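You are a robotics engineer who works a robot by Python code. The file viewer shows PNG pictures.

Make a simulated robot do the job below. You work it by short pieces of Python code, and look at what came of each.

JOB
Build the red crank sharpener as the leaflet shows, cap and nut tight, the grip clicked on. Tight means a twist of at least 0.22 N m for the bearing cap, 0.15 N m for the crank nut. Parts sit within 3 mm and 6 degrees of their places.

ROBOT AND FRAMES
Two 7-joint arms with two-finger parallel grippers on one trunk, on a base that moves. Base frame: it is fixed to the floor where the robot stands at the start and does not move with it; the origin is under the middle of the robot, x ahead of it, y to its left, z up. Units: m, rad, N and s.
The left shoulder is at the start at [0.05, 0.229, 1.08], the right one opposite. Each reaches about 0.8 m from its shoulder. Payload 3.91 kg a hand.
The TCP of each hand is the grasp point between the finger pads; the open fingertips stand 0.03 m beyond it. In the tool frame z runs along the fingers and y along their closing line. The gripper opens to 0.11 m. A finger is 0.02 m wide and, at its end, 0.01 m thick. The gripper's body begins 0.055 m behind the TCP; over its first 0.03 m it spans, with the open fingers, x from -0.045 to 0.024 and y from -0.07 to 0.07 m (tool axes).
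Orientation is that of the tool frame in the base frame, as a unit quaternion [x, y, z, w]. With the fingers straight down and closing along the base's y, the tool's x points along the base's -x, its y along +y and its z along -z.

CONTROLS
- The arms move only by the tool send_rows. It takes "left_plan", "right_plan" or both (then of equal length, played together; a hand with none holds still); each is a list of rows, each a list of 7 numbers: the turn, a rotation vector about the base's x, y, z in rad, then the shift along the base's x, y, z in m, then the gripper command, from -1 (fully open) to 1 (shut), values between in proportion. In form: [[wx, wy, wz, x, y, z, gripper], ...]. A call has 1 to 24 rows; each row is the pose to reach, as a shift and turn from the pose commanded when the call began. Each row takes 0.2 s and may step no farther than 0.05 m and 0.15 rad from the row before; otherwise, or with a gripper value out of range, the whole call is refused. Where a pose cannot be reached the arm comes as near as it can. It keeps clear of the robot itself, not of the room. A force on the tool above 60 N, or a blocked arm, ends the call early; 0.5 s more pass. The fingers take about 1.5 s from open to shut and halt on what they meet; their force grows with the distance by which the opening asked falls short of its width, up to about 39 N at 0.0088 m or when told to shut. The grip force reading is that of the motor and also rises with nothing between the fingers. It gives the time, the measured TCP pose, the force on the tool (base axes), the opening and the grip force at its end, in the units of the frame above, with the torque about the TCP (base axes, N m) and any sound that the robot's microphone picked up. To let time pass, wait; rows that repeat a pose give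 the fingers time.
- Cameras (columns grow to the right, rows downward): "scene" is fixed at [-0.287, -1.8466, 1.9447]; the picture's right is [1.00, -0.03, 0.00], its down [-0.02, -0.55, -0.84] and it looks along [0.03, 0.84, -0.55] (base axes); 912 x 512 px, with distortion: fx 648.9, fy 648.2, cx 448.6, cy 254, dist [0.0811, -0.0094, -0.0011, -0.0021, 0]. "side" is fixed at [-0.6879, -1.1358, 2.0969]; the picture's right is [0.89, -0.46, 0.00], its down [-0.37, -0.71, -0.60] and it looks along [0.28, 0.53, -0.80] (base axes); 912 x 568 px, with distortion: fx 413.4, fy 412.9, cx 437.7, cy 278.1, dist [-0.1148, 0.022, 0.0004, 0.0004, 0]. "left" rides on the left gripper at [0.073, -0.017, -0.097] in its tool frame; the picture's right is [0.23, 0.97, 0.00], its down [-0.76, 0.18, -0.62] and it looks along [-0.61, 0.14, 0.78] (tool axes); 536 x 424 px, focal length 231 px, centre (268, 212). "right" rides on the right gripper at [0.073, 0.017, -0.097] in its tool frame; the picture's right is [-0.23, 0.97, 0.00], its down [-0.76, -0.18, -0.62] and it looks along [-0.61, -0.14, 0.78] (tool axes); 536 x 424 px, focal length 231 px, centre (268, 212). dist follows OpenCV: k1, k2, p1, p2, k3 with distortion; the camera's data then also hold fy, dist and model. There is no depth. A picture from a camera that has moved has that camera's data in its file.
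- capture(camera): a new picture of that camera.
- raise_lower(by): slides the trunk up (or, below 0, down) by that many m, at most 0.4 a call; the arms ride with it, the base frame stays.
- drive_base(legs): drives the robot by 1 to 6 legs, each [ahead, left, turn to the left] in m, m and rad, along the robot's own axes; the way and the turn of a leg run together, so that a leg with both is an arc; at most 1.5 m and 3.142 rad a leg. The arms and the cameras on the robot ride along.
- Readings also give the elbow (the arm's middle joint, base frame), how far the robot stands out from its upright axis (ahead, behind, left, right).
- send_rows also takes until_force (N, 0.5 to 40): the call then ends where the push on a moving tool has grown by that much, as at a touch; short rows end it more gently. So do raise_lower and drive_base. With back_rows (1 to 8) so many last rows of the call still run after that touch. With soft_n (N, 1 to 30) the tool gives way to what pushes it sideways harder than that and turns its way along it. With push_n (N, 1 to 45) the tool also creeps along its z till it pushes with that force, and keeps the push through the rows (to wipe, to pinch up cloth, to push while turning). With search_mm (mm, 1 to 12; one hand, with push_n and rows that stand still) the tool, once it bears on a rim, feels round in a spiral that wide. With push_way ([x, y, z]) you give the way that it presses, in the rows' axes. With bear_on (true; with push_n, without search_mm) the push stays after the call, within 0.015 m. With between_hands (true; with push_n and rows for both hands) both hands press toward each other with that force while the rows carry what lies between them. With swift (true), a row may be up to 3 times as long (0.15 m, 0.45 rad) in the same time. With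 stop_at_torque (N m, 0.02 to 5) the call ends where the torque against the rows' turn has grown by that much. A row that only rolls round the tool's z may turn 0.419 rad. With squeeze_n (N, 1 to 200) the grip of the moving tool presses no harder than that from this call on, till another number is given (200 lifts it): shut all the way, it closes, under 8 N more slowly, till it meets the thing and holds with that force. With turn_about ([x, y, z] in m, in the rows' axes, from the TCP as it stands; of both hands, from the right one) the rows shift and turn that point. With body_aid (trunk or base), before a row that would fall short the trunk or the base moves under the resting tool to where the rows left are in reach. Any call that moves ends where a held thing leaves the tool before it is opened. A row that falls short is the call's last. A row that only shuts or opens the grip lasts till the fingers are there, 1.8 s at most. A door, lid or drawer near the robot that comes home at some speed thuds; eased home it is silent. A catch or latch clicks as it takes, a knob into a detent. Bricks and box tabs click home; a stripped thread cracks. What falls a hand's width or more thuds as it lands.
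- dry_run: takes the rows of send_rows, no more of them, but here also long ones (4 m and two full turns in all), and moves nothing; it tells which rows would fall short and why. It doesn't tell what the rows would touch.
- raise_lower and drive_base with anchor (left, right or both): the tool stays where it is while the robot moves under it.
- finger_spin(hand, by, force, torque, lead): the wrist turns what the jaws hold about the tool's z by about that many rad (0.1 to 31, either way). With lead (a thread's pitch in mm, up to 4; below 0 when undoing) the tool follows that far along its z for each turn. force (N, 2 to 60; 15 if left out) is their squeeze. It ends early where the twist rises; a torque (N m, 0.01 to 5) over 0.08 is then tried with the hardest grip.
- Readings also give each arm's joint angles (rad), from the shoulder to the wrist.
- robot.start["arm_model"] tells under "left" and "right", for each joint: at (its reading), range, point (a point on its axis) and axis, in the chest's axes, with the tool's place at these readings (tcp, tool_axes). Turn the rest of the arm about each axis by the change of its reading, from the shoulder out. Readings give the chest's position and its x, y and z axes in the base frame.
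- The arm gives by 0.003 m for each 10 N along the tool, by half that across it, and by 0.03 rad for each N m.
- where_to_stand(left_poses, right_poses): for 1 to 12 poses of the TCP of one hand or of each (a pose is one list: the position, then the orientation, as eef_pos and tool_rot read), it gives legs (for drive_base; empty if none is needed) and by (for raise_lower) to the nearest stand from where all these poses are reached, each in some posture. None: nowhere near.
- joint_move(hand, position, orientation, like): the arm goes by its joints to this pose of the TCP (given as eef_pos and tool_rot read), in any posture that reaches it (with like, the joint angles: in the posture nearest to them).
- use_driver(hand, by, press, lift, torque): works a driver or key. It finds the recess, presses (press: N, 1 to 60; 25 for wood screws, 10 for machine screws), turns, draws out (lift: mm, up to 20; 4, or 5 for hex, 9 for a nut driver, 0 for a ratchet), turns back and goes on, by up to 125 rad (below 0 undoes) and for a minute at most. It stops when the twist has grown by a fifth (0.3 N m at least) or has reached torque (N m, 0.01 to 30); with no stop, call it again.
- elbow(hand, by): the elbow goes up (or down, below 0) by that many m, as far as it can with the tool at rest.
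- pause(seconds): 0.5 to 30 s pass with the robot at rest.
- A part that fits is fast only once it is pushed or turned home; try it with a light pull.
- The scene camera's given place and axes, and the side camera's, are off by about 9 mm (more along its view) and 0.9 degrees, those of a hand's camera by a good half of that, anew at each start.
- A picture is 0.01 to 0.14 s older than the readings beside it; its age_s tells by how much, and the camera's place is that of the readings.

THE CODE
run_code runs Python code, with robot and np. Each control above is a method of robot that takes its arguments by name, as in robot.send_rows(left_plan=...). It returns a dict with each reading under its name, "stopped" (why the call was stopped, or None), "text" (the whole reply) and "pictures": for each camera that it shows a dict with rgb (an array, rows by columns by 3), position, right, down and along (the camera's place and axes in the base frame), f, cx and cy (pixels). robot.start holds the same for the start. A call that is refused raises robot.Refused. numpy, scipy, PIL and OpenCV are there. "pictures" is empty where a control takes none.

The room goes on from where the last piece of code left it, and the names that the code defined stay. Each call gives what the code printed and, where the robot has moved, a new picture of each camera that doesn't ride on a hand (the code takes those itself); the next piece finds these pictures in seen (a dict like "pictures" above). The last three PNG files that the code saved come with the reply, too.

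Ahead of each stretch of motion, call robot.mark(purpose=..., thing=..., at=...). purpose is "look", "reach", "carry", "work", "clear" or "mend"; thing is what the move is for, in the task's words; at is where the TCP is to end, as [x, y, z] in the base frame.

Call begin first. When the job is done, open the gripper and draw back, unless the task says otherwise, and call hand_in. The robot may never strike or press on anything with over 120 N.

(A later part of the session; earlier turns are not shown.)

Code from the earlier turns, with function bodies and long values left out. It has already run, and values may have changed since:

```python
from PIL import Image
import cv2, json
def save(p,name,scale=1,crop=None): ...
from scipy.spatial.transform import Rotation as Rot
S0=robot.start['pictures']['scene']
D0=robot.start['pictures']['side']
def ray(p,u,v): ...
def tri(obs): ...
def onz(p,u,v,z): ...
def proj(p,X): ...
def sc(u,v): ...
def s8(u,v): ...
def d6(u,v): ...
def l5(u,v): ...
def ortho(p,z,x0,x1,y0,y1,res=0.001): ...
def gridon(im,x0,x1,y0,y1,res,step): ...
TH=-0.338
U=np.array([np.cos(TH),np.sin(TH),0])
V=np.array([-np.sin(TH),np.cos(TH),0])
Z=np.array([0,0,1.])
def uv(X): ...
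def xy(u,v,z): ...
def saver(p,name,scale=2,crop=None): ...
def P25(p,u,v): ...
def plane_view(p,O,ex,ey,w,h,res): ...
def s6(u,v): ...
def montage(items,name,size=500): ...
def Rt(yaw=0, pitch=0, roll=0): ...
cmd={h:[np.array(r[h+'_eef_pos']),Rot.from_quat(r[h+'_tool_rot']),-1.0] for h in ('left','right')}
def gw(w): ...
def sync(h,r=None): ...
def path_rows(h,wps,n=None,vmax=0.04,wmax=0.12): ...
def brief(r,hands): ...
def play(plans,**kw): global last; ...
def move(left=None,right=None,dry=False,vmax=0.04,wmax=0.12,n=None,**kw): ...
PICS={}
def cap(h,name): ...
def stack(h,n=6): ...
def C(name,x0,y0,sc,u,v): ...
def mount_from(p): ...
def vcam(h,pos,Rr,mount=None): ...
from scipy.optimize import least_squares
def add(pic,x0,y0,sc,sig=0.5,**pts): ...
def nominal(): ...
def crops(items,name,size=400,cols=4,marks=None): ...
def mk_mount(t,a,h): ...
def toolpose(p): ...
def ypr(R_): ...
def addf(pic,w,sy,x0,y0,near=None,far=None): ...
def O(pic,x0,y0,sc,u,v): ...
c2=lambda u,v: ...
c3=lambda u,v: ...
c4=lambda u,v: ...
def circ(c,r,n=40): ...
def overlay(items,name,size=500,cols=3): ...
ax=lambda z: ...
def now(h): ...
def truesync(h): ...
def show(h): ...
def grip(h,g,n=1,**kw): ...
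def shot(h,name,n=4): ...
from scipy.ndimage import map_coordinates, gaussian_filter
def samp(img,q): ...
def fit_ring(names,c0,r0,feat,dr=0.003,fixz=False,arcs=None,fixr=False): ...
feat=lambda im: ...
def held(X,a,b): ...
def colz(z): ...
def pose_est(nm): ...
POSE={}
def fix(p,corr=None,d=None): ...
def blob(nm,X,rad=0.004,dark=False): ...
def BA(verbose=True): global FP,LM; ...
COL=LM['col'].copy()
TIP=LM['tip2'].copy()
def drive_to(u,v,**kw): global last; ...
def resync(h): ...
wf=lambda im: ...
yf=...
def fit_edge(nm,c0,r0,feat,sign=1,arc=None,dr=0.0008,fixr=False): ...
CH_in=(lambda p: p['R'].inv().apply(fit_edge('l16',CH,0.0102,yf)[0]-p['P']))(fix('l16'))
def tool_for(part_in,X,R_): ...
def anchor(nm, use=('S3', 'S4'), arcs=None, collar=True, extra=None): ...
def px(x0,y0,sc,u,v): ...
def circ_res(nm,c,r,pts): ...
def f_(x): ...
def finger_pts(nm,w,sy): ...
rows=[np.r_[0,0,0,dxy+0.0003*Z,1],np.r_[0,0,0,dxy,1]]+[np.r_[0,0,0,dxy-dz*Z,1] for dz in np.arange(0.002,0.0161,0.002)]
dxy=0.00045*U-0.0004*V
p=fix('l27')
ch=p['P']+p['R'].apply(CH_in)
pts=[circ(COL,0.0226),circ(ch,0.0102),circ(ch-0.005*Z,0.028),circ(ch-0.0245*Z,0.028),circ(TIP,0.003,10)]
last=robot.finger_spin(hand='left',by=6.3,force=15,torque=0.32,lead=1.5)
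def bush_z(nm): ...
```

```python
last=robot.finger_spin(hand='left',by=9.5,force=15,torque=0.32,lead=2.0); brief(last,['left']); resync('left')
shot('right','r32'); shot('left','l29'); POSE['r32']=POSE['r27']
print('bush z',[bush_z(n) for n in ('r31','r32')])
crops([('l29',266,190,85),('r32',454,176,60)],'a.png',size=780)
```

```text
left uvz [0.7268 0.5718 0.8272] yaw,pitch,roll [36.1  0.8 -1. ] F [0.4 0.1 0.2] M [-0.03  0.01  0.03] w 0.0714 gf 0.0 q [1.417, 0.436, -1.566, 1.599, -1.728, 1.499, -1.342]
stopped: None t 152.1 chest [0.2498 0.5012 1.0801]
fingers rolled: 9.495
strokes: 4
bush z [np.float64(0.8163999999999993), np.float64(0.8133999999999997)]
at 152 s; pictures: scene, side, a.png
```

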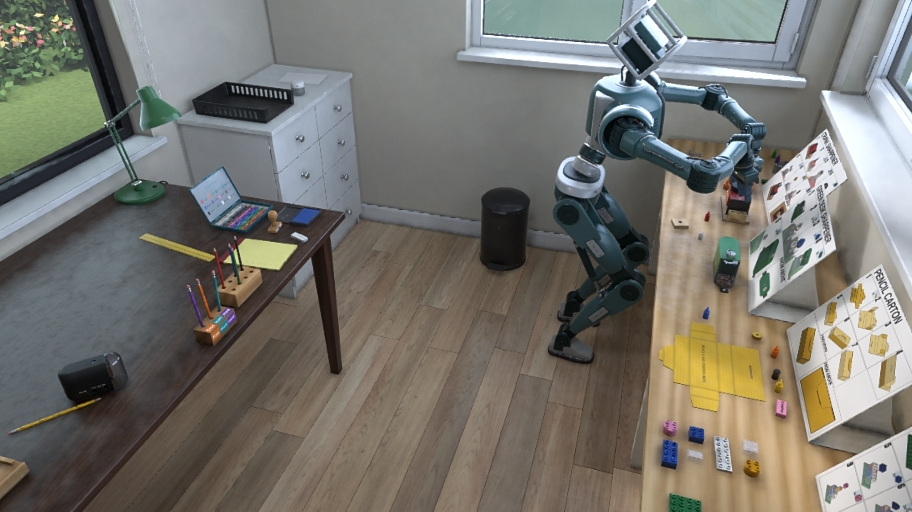

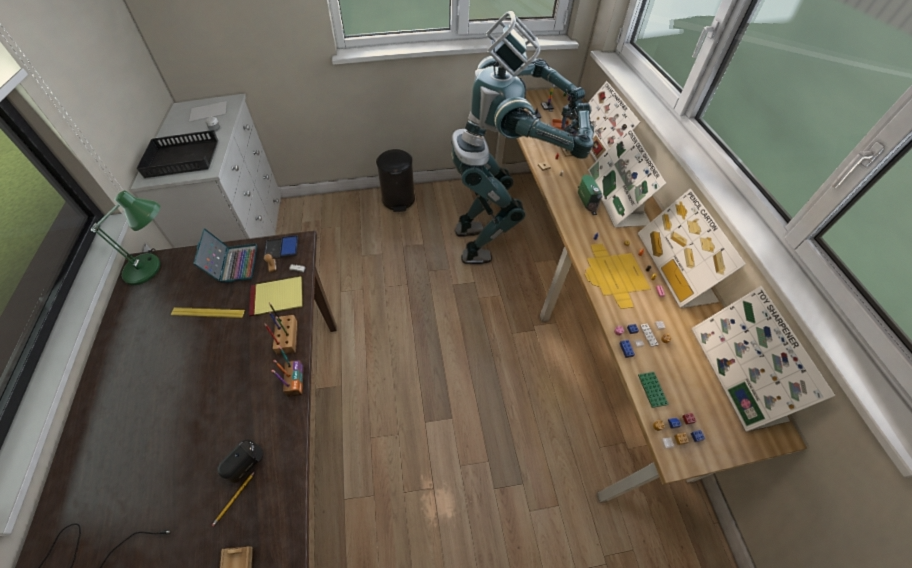

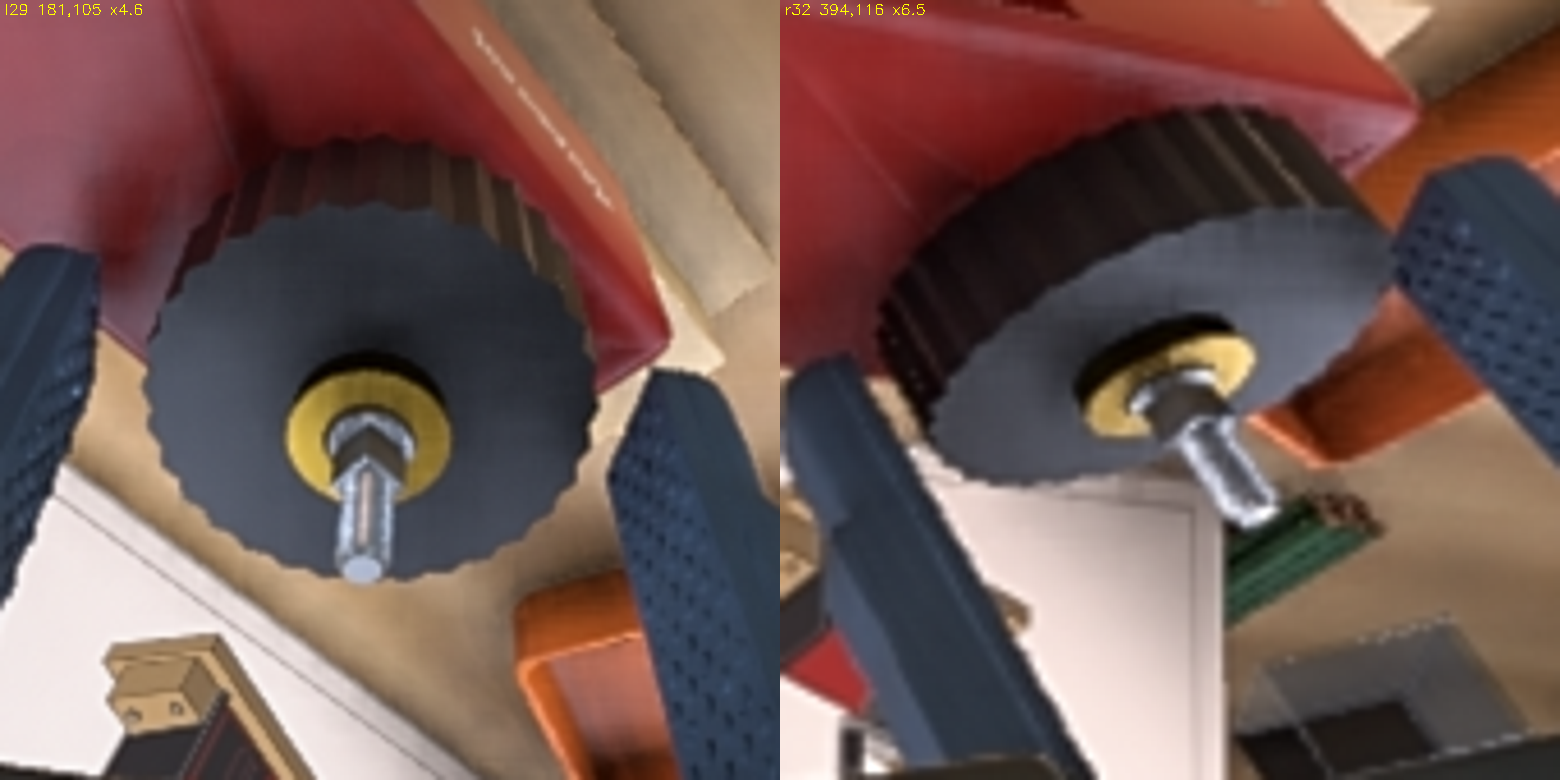

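```python
last=robot.finger_spin(hand='left',by=7.0,force=15,torque=0.32,lead=2.0); brief(last,['left']); resync('left')
shot('right','r33'); shot('left','l30'); POSE['r33']=POSE['r27']
def bush_z(nm):
    F=fix(nm); I=gaussian_filter(yf(PICS[nm]['rgb'].astype(float)),0.6); zs=np.arange(0.806,0.823,0.0002)
    return zs[np.argmax([(samp(I,proj(F,circ(colz(z),0.009,60)))-samp(I,proj(F,circ(colz(z),0.0115,60)))).mean() for z in zs])]
print('bush z',[bush_z(n) for n in ('r32','r33')])
crops([('l30',266,190,85),('r33',454,176,60)],'a.png',size=780)
```

```text
left uvz [0.7268 0.5716 0.8272] yaw,pitch,roll [30.9  0.8 -0.9] F [-0.6 -0.   0.4] M [ 0.02 -0.06 -0.01] w 0.0713 gf 0.0 q [1.419, 0.435, -1.567, 1.597, -1.724, 1.499, -1.431]
stopped: the twist at the wrist rose to the torque asked for t 163.2 chest [0.2498 0.5012 1.0801]
fingers rolled: 0.035
strokes: 2
stopped: the twist at the wrist rose to the torque asked for
bush z [np.float64(0.8133999999999992), np.float64(0.8133999999999992)]
at 163 s; pictures: scene, side, a.png
```

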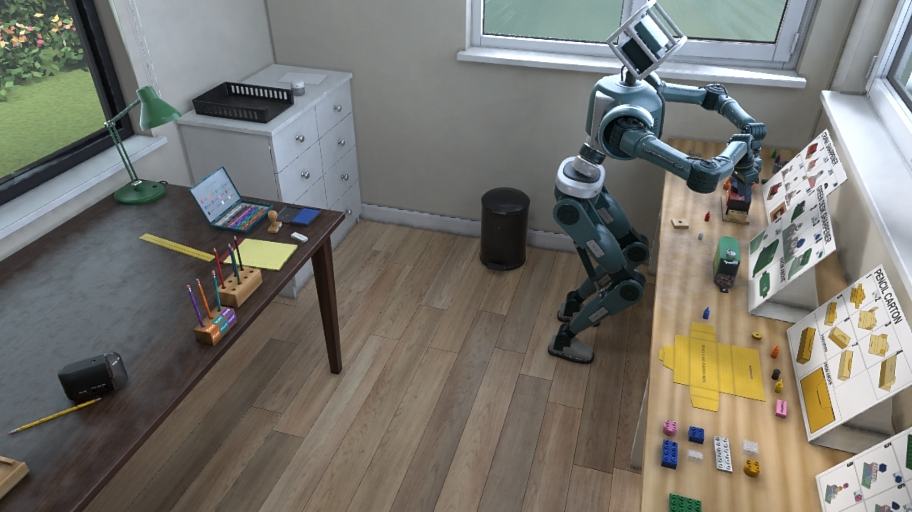

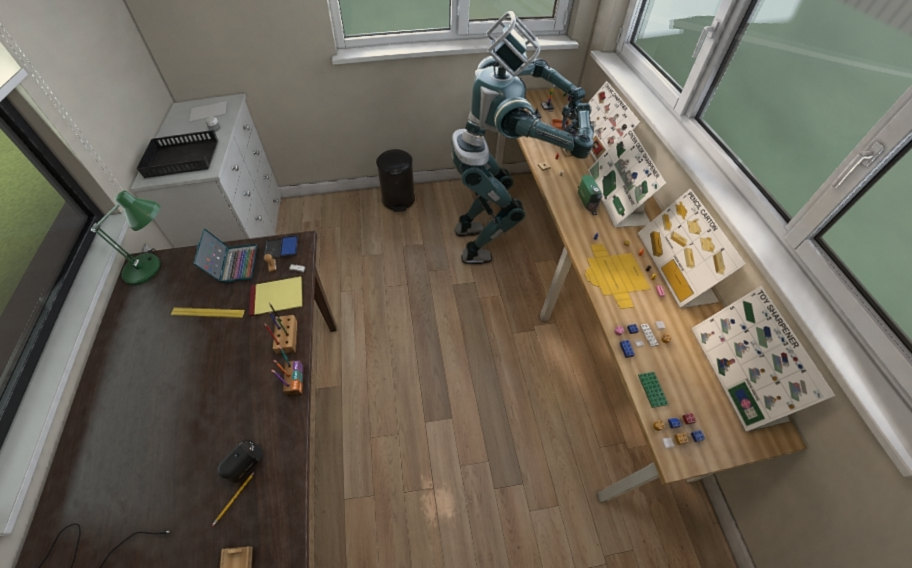

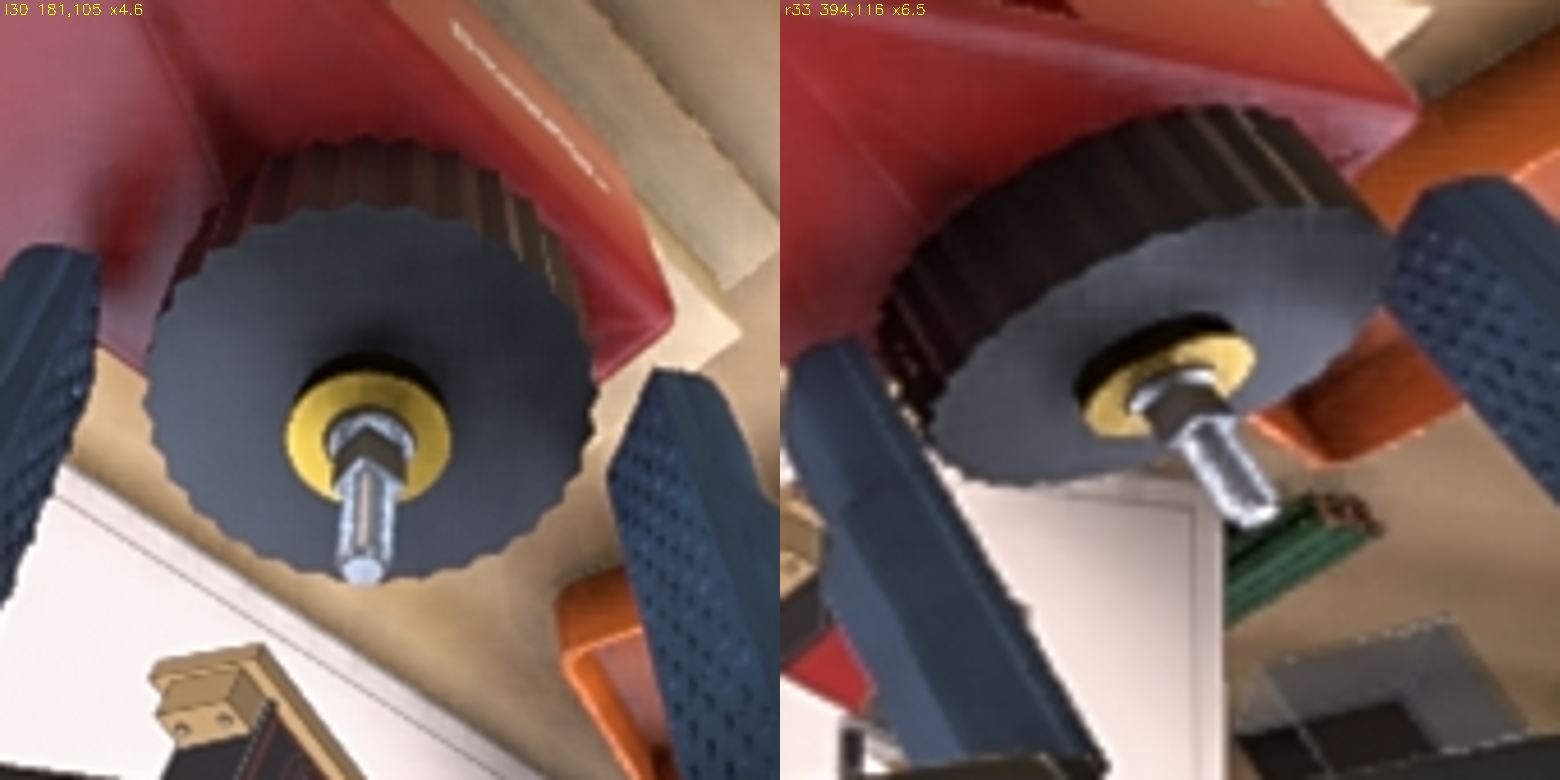

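```python
for k,o in dict(hole_l1=O('l1',494,-1,500/52,720-500,828-500),hole_l0=O('l0',180,110,5,1238,795),end_l0=O('l0',180,110,5,1312,763),pin=O('l0',180,110,5,1326,786),hole_l18=O('l18',0,0,2,1066,250)).items(): print(k,uv(onz(*o,0.723)))
anchor('l30',collar=False,use=(),extra=[(TIP,px(181,105,780/170,361,571),0.3)])
crops([('l0',435,266,16),('l1',518,22,20),('l30',261,207,22),('r33',457,181,20)],'a.png',size=700,cols=2)
```

```text
hole_l1 [0.6083 1.0127 0.723 ]
hole_l0 [0.6063 1.0124 0.723 ]
end_l0 [0.563  1.0231 0.723 ]
pin [0.5715 1.0513 0.723 ]
hole_l18 [0.61   1.0136 0.723 ]
l30 anchored on 1 shift [-0.0003 -0.0011 -0.0009] res [-0.2 -0.6]
at 163 s; pictures: a.png
```

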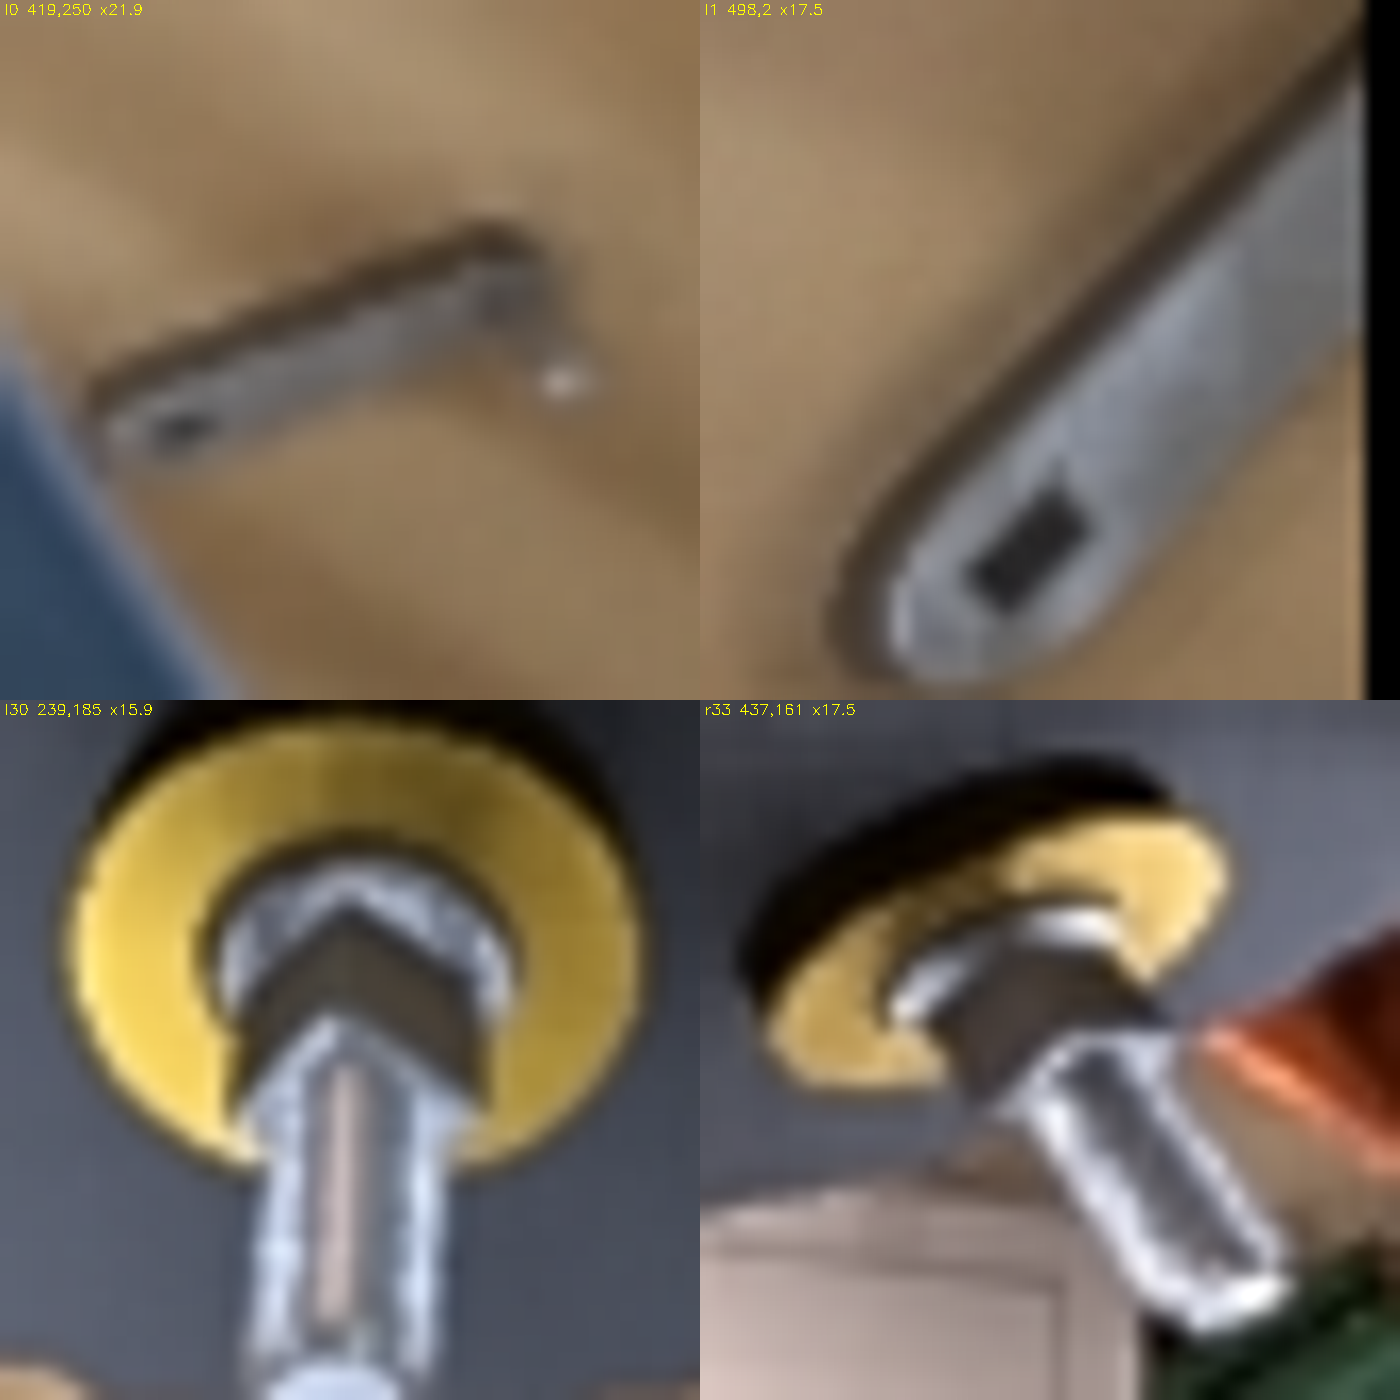

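```python
sq=[uv(onz(*O('l30',239,185,700/44,*t),0.821)) for t in ((338,305),(230,420),(490,412))]
print(sq); e1=sq[1]-sq[0]; e2=sq[2]-sq[0]; print('edges',np.degrees(np.arctan2(e1[1],e1[0])),np.degrees(np.arctan2(e2[1],e2[0])),np.linalg.norm(e1),np.linalg.norm(e2),'diag',np.degrees(np.arctan2(*(sq[2]-sq[1])[1::-1]))-135)
print('sill',uv(tri([(S0,457,56),(D0,332,60)])[0]),uv(tri([(S0,805,85),(D0,578,46)])[0]))
print('wall foot',uv(onz(S0,400,226,0)),uv(onz(S0,600,255,0)),uv(onz(fix('l0'),850/2,345/2,0)))
Lw=[(cmd['left'][0]+0.06*Z,Rt(28,0)),(xy(0.64,0.80,0.905),Rt(5,0),gw(0.04)),(xy(0.60,1.0,0.85),Rt(-12,0)),(xy(0.600,1.015,0.79),Rt(-14,0))]
d=move(left=Lw+[(xy(0.600,1.015,0.748),)],dry=True)
```

```text
[array([0.7242, 0.5664, 0.821 ]), array([0.7304, 0.567 , 0.821 ]), array([0.7239, 0.5732, 0.821 ])]
edges 6.250683379184601 92.18560552596718 0.00626809938394763 0.0068051411213535425 diag 1.692892446231923
sill [-0.5402  1.0912  1.0485] [0.9362 1.1403 1.0303]
wall foot [-0.9143  1.2042  0.    ] [ 0.2381  1.241  -0.    ] [0.4377 1.3861 0.    ]
22 rows: left hand would fall short: row 16, 17, 18, 19, 20, 21, 22 (row 16: joint 7 at its end (1 is at the shoulder); short by 0.009 m and 0.017 rad; another posture of the arm reaches the last pose; with body_aid the robot looks for a place from which the rows are in reach)
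at 163 s; pictures: scene, side
```

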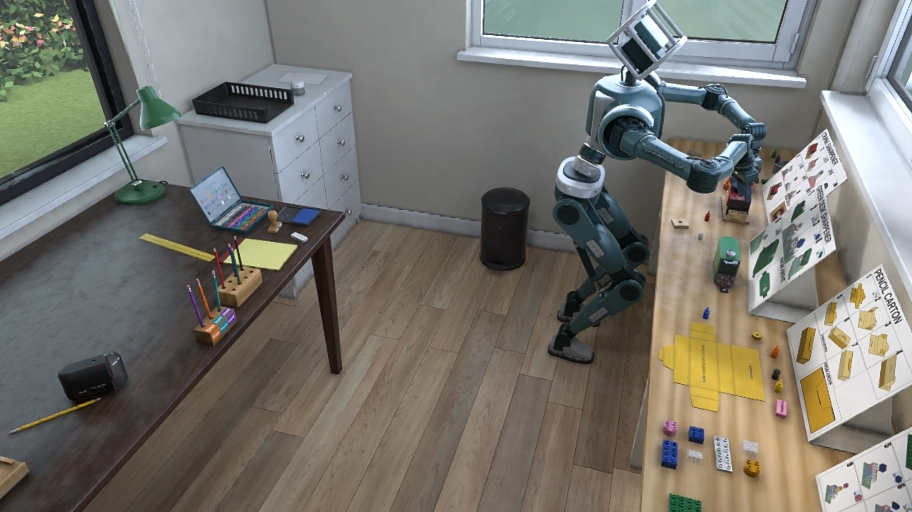

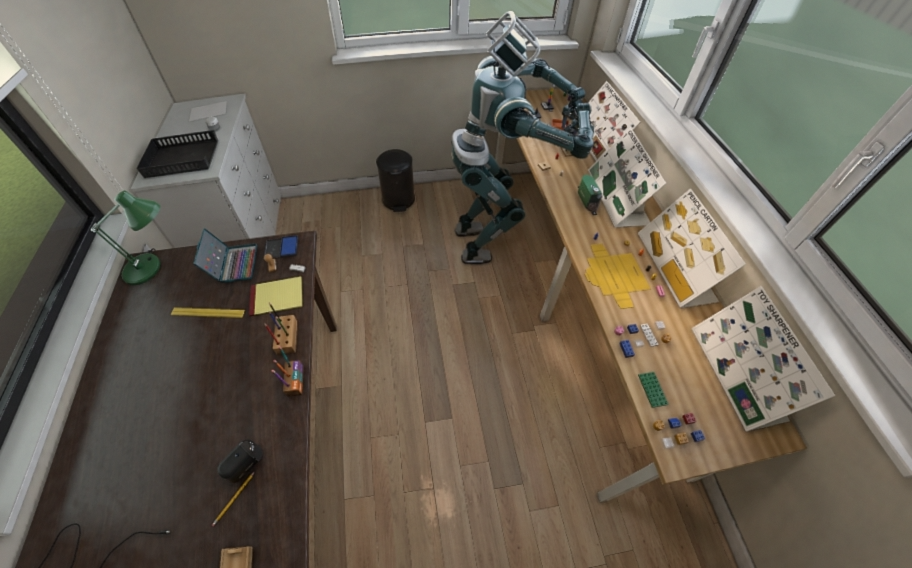

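```python
AM=robot.start['arm_model']
def fk(h,q,chest=None,axes=None):
    m=AM[h]; Rr=Rot.identity(); t=np.zeros(3); pts=[]
    for i in range(7):
        pt=np.array(m['point'][i]); a=np.array(m['axis'][i]); a=a/np.linalg.norm(a)
        pts.append(Rr.apply(pt)+t)
        Ri=Rot.from_rotvec(a*(q[i]-m['at'][i])); t=Rr.apply(pt-Ri.apply(pt))+t; Rr=Rr*Ri
    tcp=Rr.apply(m['tcp'])+t; Rt_=Rr*Rot.from_matrix(np.array(m['tool_axes']).T)
    ch=np.array(last['chest position']) if chest is None else chest; Rc=Rot.from_matrix(np.array(last['chest axes']).T)
    return ch+Rc.apply(tcp),Rc*Rt_,ch+Rc.apply(np.array(pts))
P_,R_,J=fk('left',last['left_joint angles']); print(uv(P_),ypr(R_),uv(J[3]),uv(last['left_elbow']))
def ik(h,P,R_,ez=None,q0=None,chest=None):
    q0=np.array(q0 if q0 is not None else last[h+'_joint angles'])
    def f(q):
        p_,r_,J=fk(h,q,chest)
        return np.r_[(p_-P)*10,(r_*R_.inv()).as_rotvec()*3,(J[3][2]-ez)*3 if ez else 0,(q-q0)*0.002]
    s=least_squares(f,q0); p_,r_,J=fk(h,s.x,chest); return s.x,uv(J[3]),np.linalg.norm(p_-P)
for ez in (1.0,1.05,1.1,1.15,1.2):
    print(ez,*ik('left',xy(0.60,1.015,0.748),Rt(-14,0),ez))
for ez in (1.05,1.1,1.15,1.2):
    print('hi',ez,*ik('left',xy(0.60,1.015,0.85),Rt(-14,0),ez))
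save(S0,'s.png',8,(680,40,830,130)); save(D0,'d.png',10,(500,10,620,100))
```

```text
[0.7262 0.5714 0.8267] [30.892   0.6639 -0.9859] [0.5877 0.841  1.0364] [0.5865 0.838  1.0359]
1.0 [ 2.9374  1.823  -3.1567  1.6803 -1.8458  1.3807 -3.2691] [0.3062 1.03   1.    ] 1.592689345950287e-06
1.05 [ 3.1881  1.6439 -3.5748  1.6802 -1.6932  1.1963 -3.2306] [0.322  1.0384 1.05  ] 7.36808189207985e-06
1.1 [ 2.394   1.4358 -2.9573  1.6803 -1.5236  0.9971 -3.2222] [0.3477 1.0364 1.1   ] 1.9010153329295672e-06
1.15 [ 2.4439  1.2104 -3.2166  1.6802 -1.2894  0.7674 -3.2714] [0.387  1.0202 1.15  ] 8.173358850482302e-07
1.2 [-0.8257  2.2803 -0.2967  1.6803 -0.6754  0.4591 -3.6237] [0.4602 0.9682 1.1999] 4.672900056288828e-06
hi 1.05 [ 2.4974  1.6886 -2.5415  1.78   -1.6728  1.5442 -3.2391] [0.3005 1.0391 1.05  ] 1.682707575787616e-06
hi 1.1 [ 0.5792  1.6626 -0.7735  1.78   -1.5347  1.367  -3.2333] [0.3065 1.0399 1.1   ] 1.8630523066110085e-06
hi 1.15 [ 0.0051  1.8207 -0.3575  1.78   -1.3834  1.1829 -3.2548] [0.3208 1.032  1.15  ] 1.4415366915937221e-06
hi 1.2 [-0.1975  2.011  -0.3362  1.7799 -1.1899  0.9835 -3.3206] [0.3455 1.013  1.2   ] 1.10595500754454e-06
at 163 s; pictures: s.png, d.png
```

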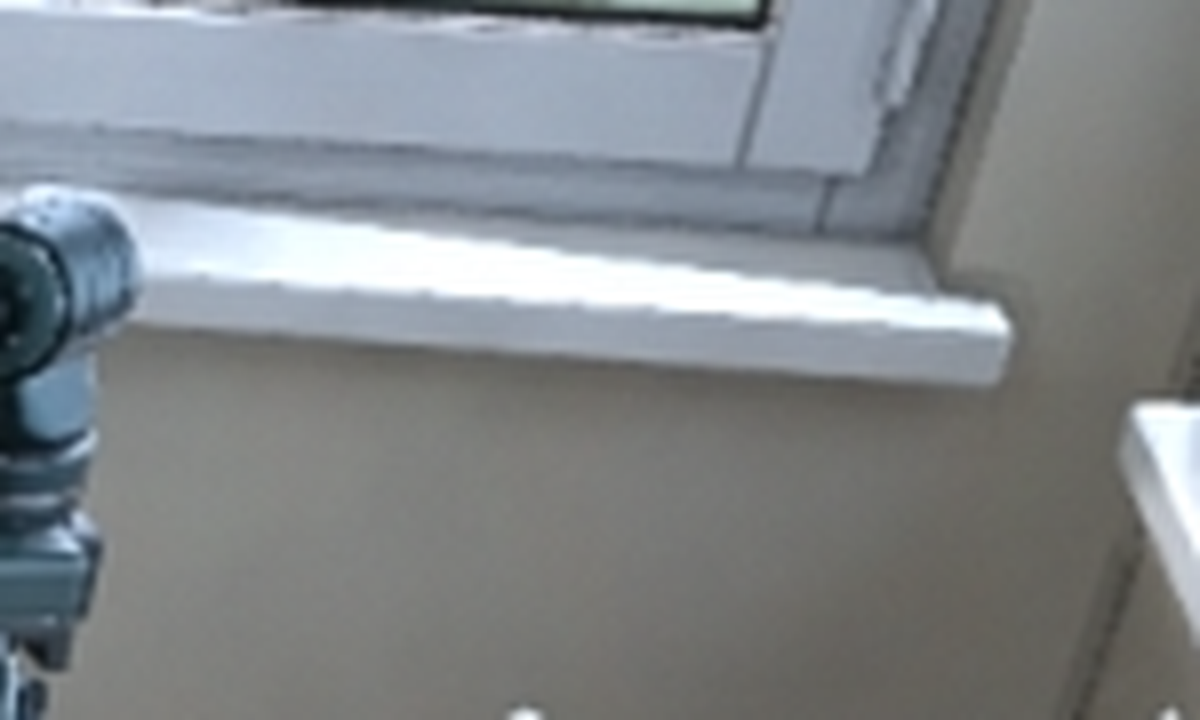

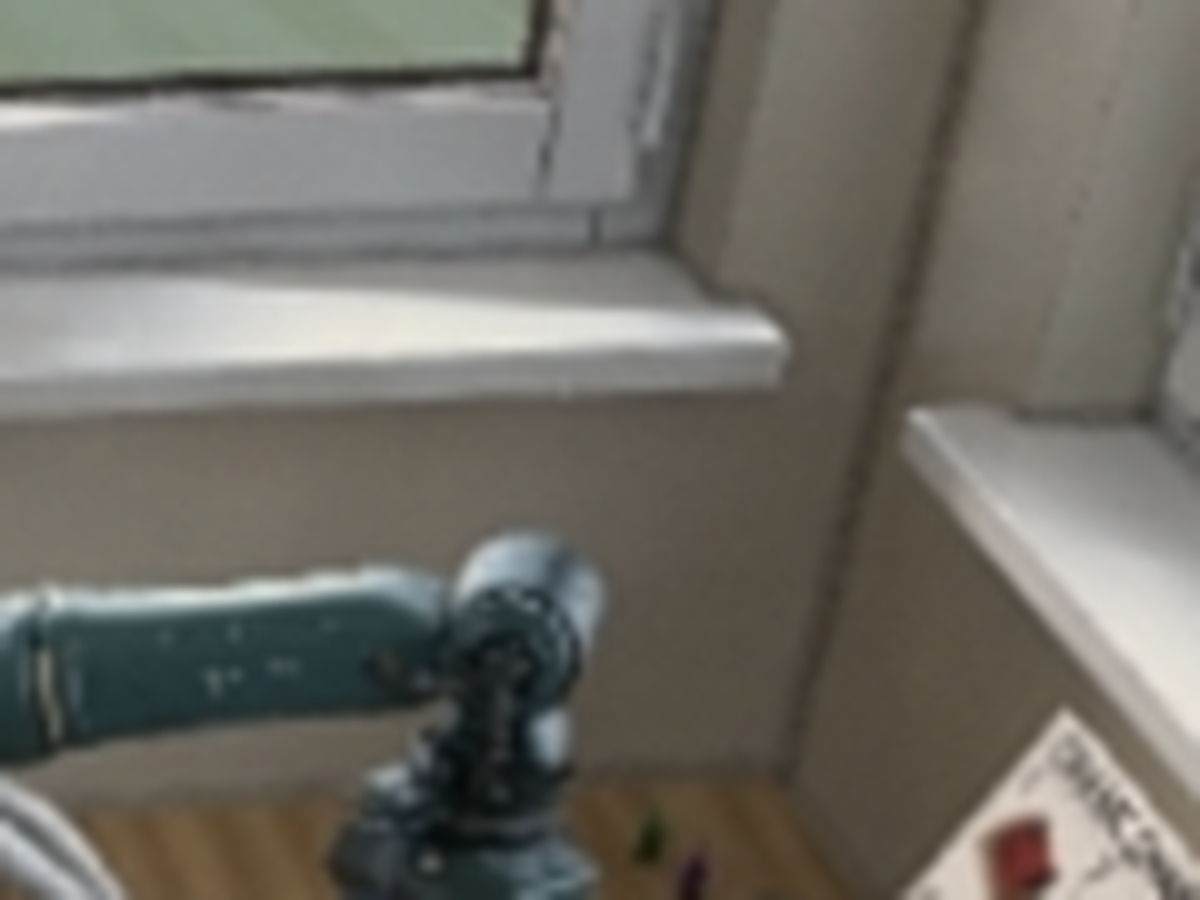

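```python
print('table corner',uv(onz(*O('l18',0,0,2,900,612),0.717)),uv(onz(*O('l1',0,0,2.5,1083,592),0.717)),uv(onz(*O('l1',0,0,2.5,1339,320),0.717)),uv(onz(*O('l0',0,0,2,997,522),0.717)))
for z in (0.98,1.0,1.02,1.04):
    print(z,[uv(onz(S0,680+u/8,40+v/8,z)) for u,v in ((995,298),(1012,330))],[uv(onz(D0,500+u/10,10+v/10,z)) for u,v in ((755,305),(790,345))])
print('check corner in fixed cams',uv(onz(D0,500+790/10,10+775/10,0.717)),uv(onz(*s8(195,200),0.717)))
Lw=[(cmd['left'][0]+0.06*Z,Rt(35,0)),(xy(0.64,0.80,0.905),Rt(90,0),gw(0.04)),(xy(0.595,1.0,0.85),Rt(150,0)),(xy(0.600,1.015,0.79),Rt(166,0))]
d=move(left=Lw+[(xy(0.600,1.015,0.748),)],dry=True)
```

```text
table corner [1.0061 1.18   0.717 ] [1.0323 1.1854 0.717 ] [0.7221 1.1859 0.717 ] [0.4686 1.1749 0.717 ]
0.98 [array([0.982 , 1.4246, 0.98  ]), array([0.984 , 1.3685, 0.98  ])] [array([1.0039, 1.3328, 0.98  ]), array([1.0043, 1.2706, 0.98  ])]
1.0 [array([0.9687, 1.357 , 1.    ]), array([0.9707, 1.302 , 1.    ])] [array([0.9811, 1.2857, 1.    ]), array([0.9814, 1.2246, 1.    ])]
1.02 [array([0.9554, 1.2894, 1.02  ]), array([0.9574, 1.2355, 1.02  ])] [array([0.9582, 1.2385, 1.02  ]), array([0.9586, 1.1786, 1.02  ])]
1.04 [array([0.9422, 1.2218, 1.04  ]), array([0.9441, 1.1691, 1.04  ])] [array([0.9354, 1.1914, 1.04  ]), array([0.9357, 1.1325, 1.04  ])]
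check corner in fixed cams [1.0434 1.1973 0.717 ] [0.5326 1.2174 0.717 ]
28 rows: every row is in reach
at 163 s; pictures: scene, side
```

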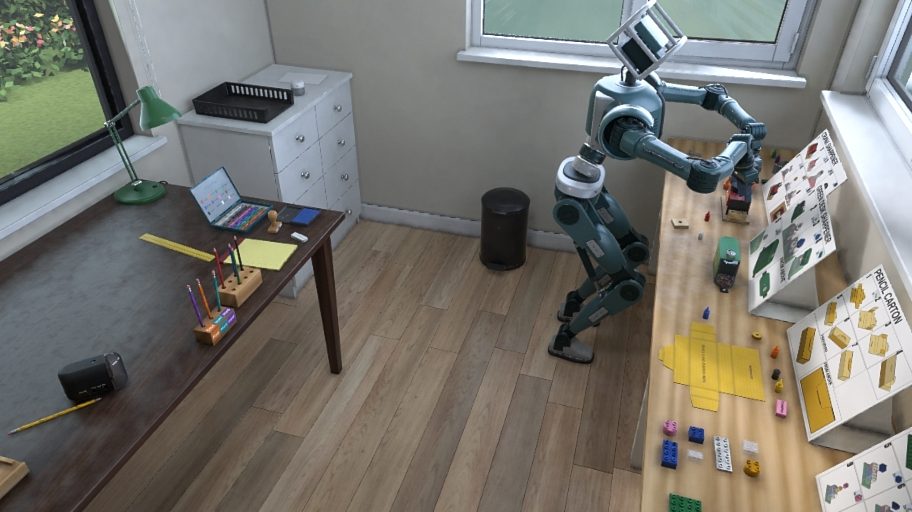

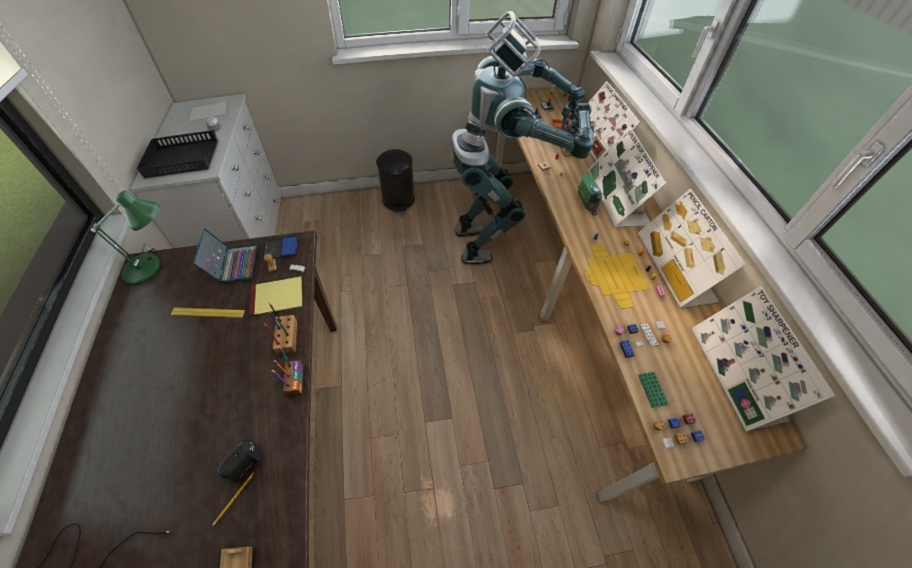

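```python
print('sample pencil',uv(tri([O('l18',0,0,2,1003,608),O('l1',0,0,2.5,1222,372)])[0]))
resync('left')
robot.mark(purpose='clear',thing='bearing cap',at=list(cmd['left'][0]+0.06*Z))
move(left=[(cmd['left'][0]+0.055*Z,Rt(35,0))],vmax=0.03)
Lw=[(xy(0.66,0.76,0.905),Rt(85,0),gw(0.04)),(xy(0.595,0.965,0.865),Rt(140,0))]
robot.mark(purpose='reach',thing='crank arm',at=list(Lw[-1][0]))
move(left=Lw,wmax=0.125)
print('elbow',uv(last['left_elbow']))
shot('left','l31'); shot('right','r34'); saver(PICS['l31'],'l.png',2)
```

```text
sample pencil [0.7499 0.9604 0.873 ]
left uvz [0.7254 0.5706 0.8821] yaw,pitch,roll [34.7 -0.2  0.1] F [ 0.6 -0.8  0.1] M [-0.    0.03 -0.01] w 0.0433 gf 0.1 q [1.503, 0.429, -1.508, 1.599, -1.628, 1.607, -1.365]
stopped: None t 164.3 chest [0.2499 0.5012 1.0801]
left joints allow a turn about the tool's z of: [1.571, -4.363]
left uvz [0.5936 0.965  0.8652] yaw,pitch,roll [140.2   0.1  -0.2] F [0.2 0.5 0.5] M [-0.02 -0.03  0.02] w 0.0398 gf 0.2 q [1.333, 1.634, -1.429, 1.948, -1.595, 1.477, -0.375]
stopped: None t 168.9 chest [0.2499 0.5013 1.0801]
left joints allow a turn about the tool's z of: [2.618, -3.316]
elbow [0.3008 1.04   1.0853]
at 169 s; pictures: scene, side, l.png
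```

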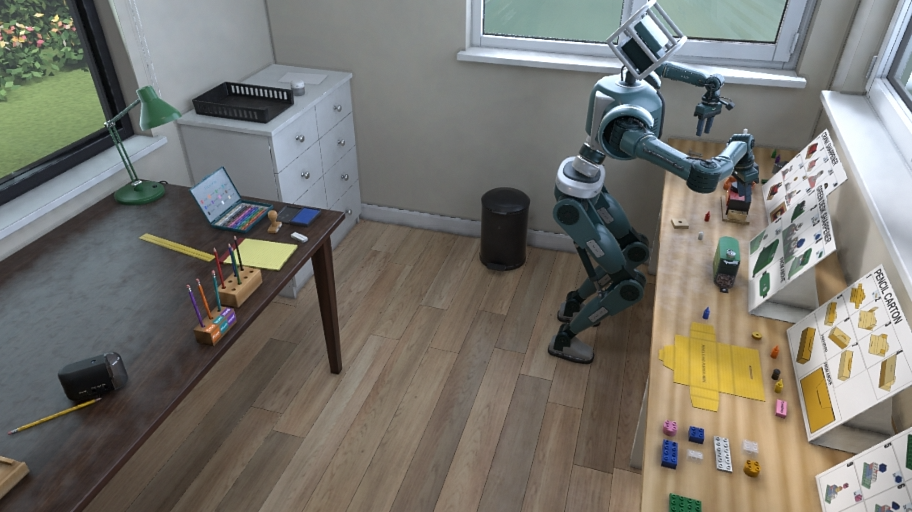

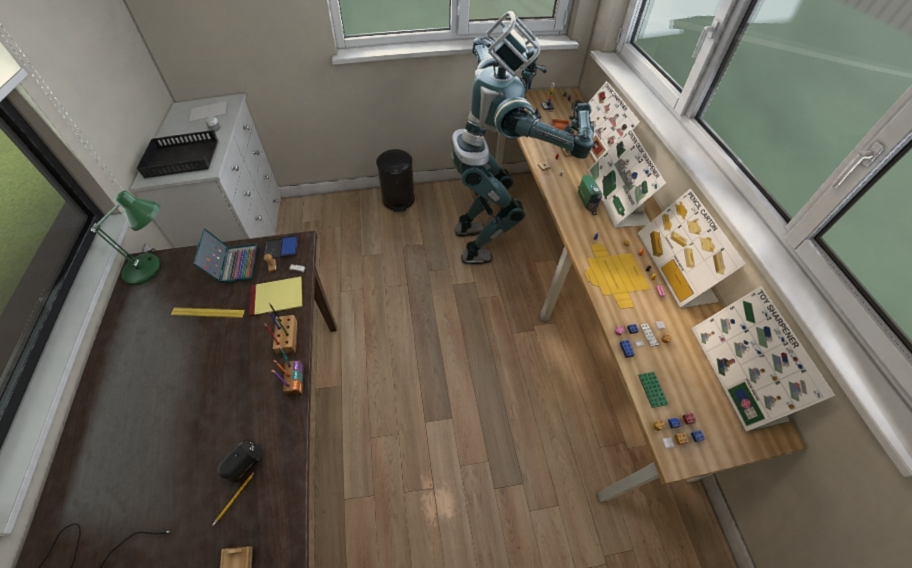

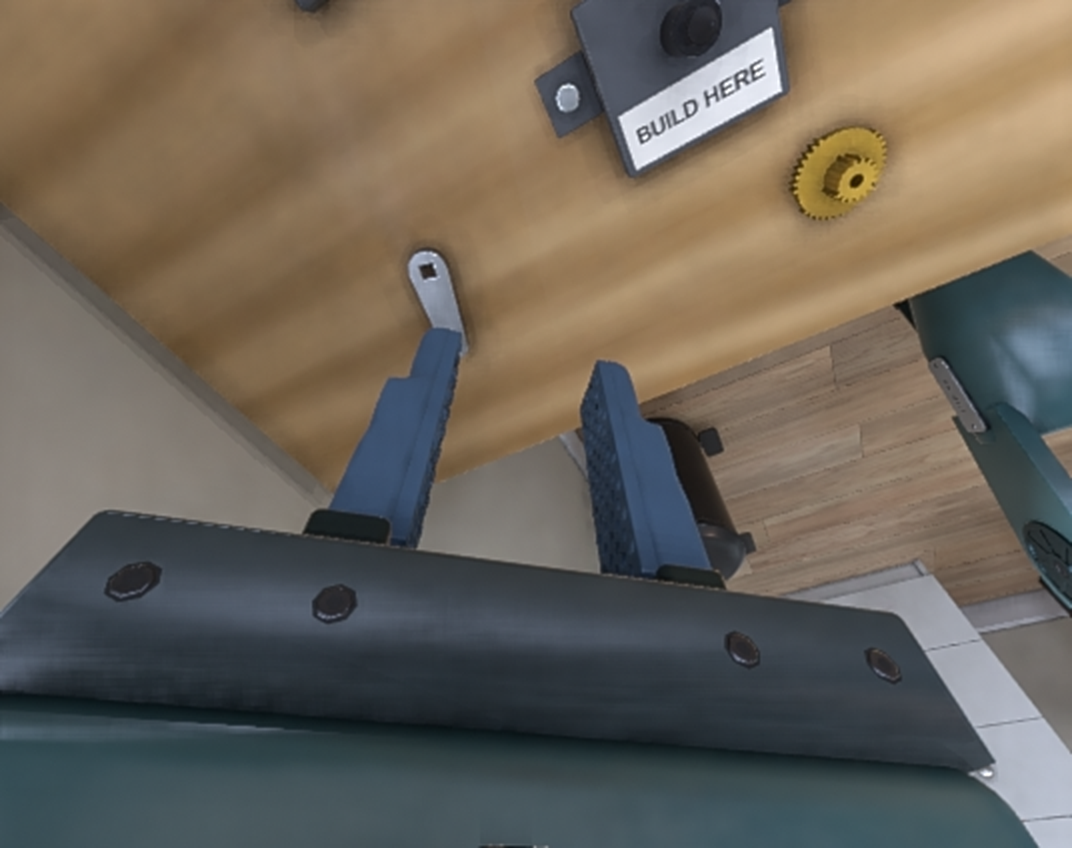

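```python
POSE['r34']=POSE['r27']
print('bush z',[bush_z(n) for n in ('r32','r33','r34')])
def unwrap(nm,z,r,a0=150,a1=330):
    a=np.radians(np.arange(a0,a1,0.125))+TH; rs=np.arange(r-0.004,r+0.004,0.00005)
    A_,R2=np.meshgrid(a,rs); P=np.stack([COL[0]+R2*np.cos(A_),COL[1]+R2*np.sin(A_),np.full(A_.shape,z)],-1)
    q=proj(fix(nm),P.reshape(-1,3)).reshape(A_.shape+(2,)).astype(np.float32)
    return cv2.remap(PICS[nm]['rgb'].astype(np.float32),q[...,0],q[...,1],cv2.INTER_CUBIC).clip(0,255)
ims=[unwrap(n,0.8084,0.028) for n in ('r32','r33','r34')]+[unwrap(n,0.8084,0.028,-30,150) for n in ('r32','r33','r34')]
Image.fromarray((255*(np.vstack(ims)/255)**0.6).astype(np.uint8)).save('a.png')
crops([('r33',450,160,50),('r34',450,160,50)],'b.png',size=780)
```

```text
bush z [np.float64(0.8133999999999992), np.float64(0.8133999999999992), np.float64(0.8131999999999993)]
at 169 s; pictures: a.png, b.png
```

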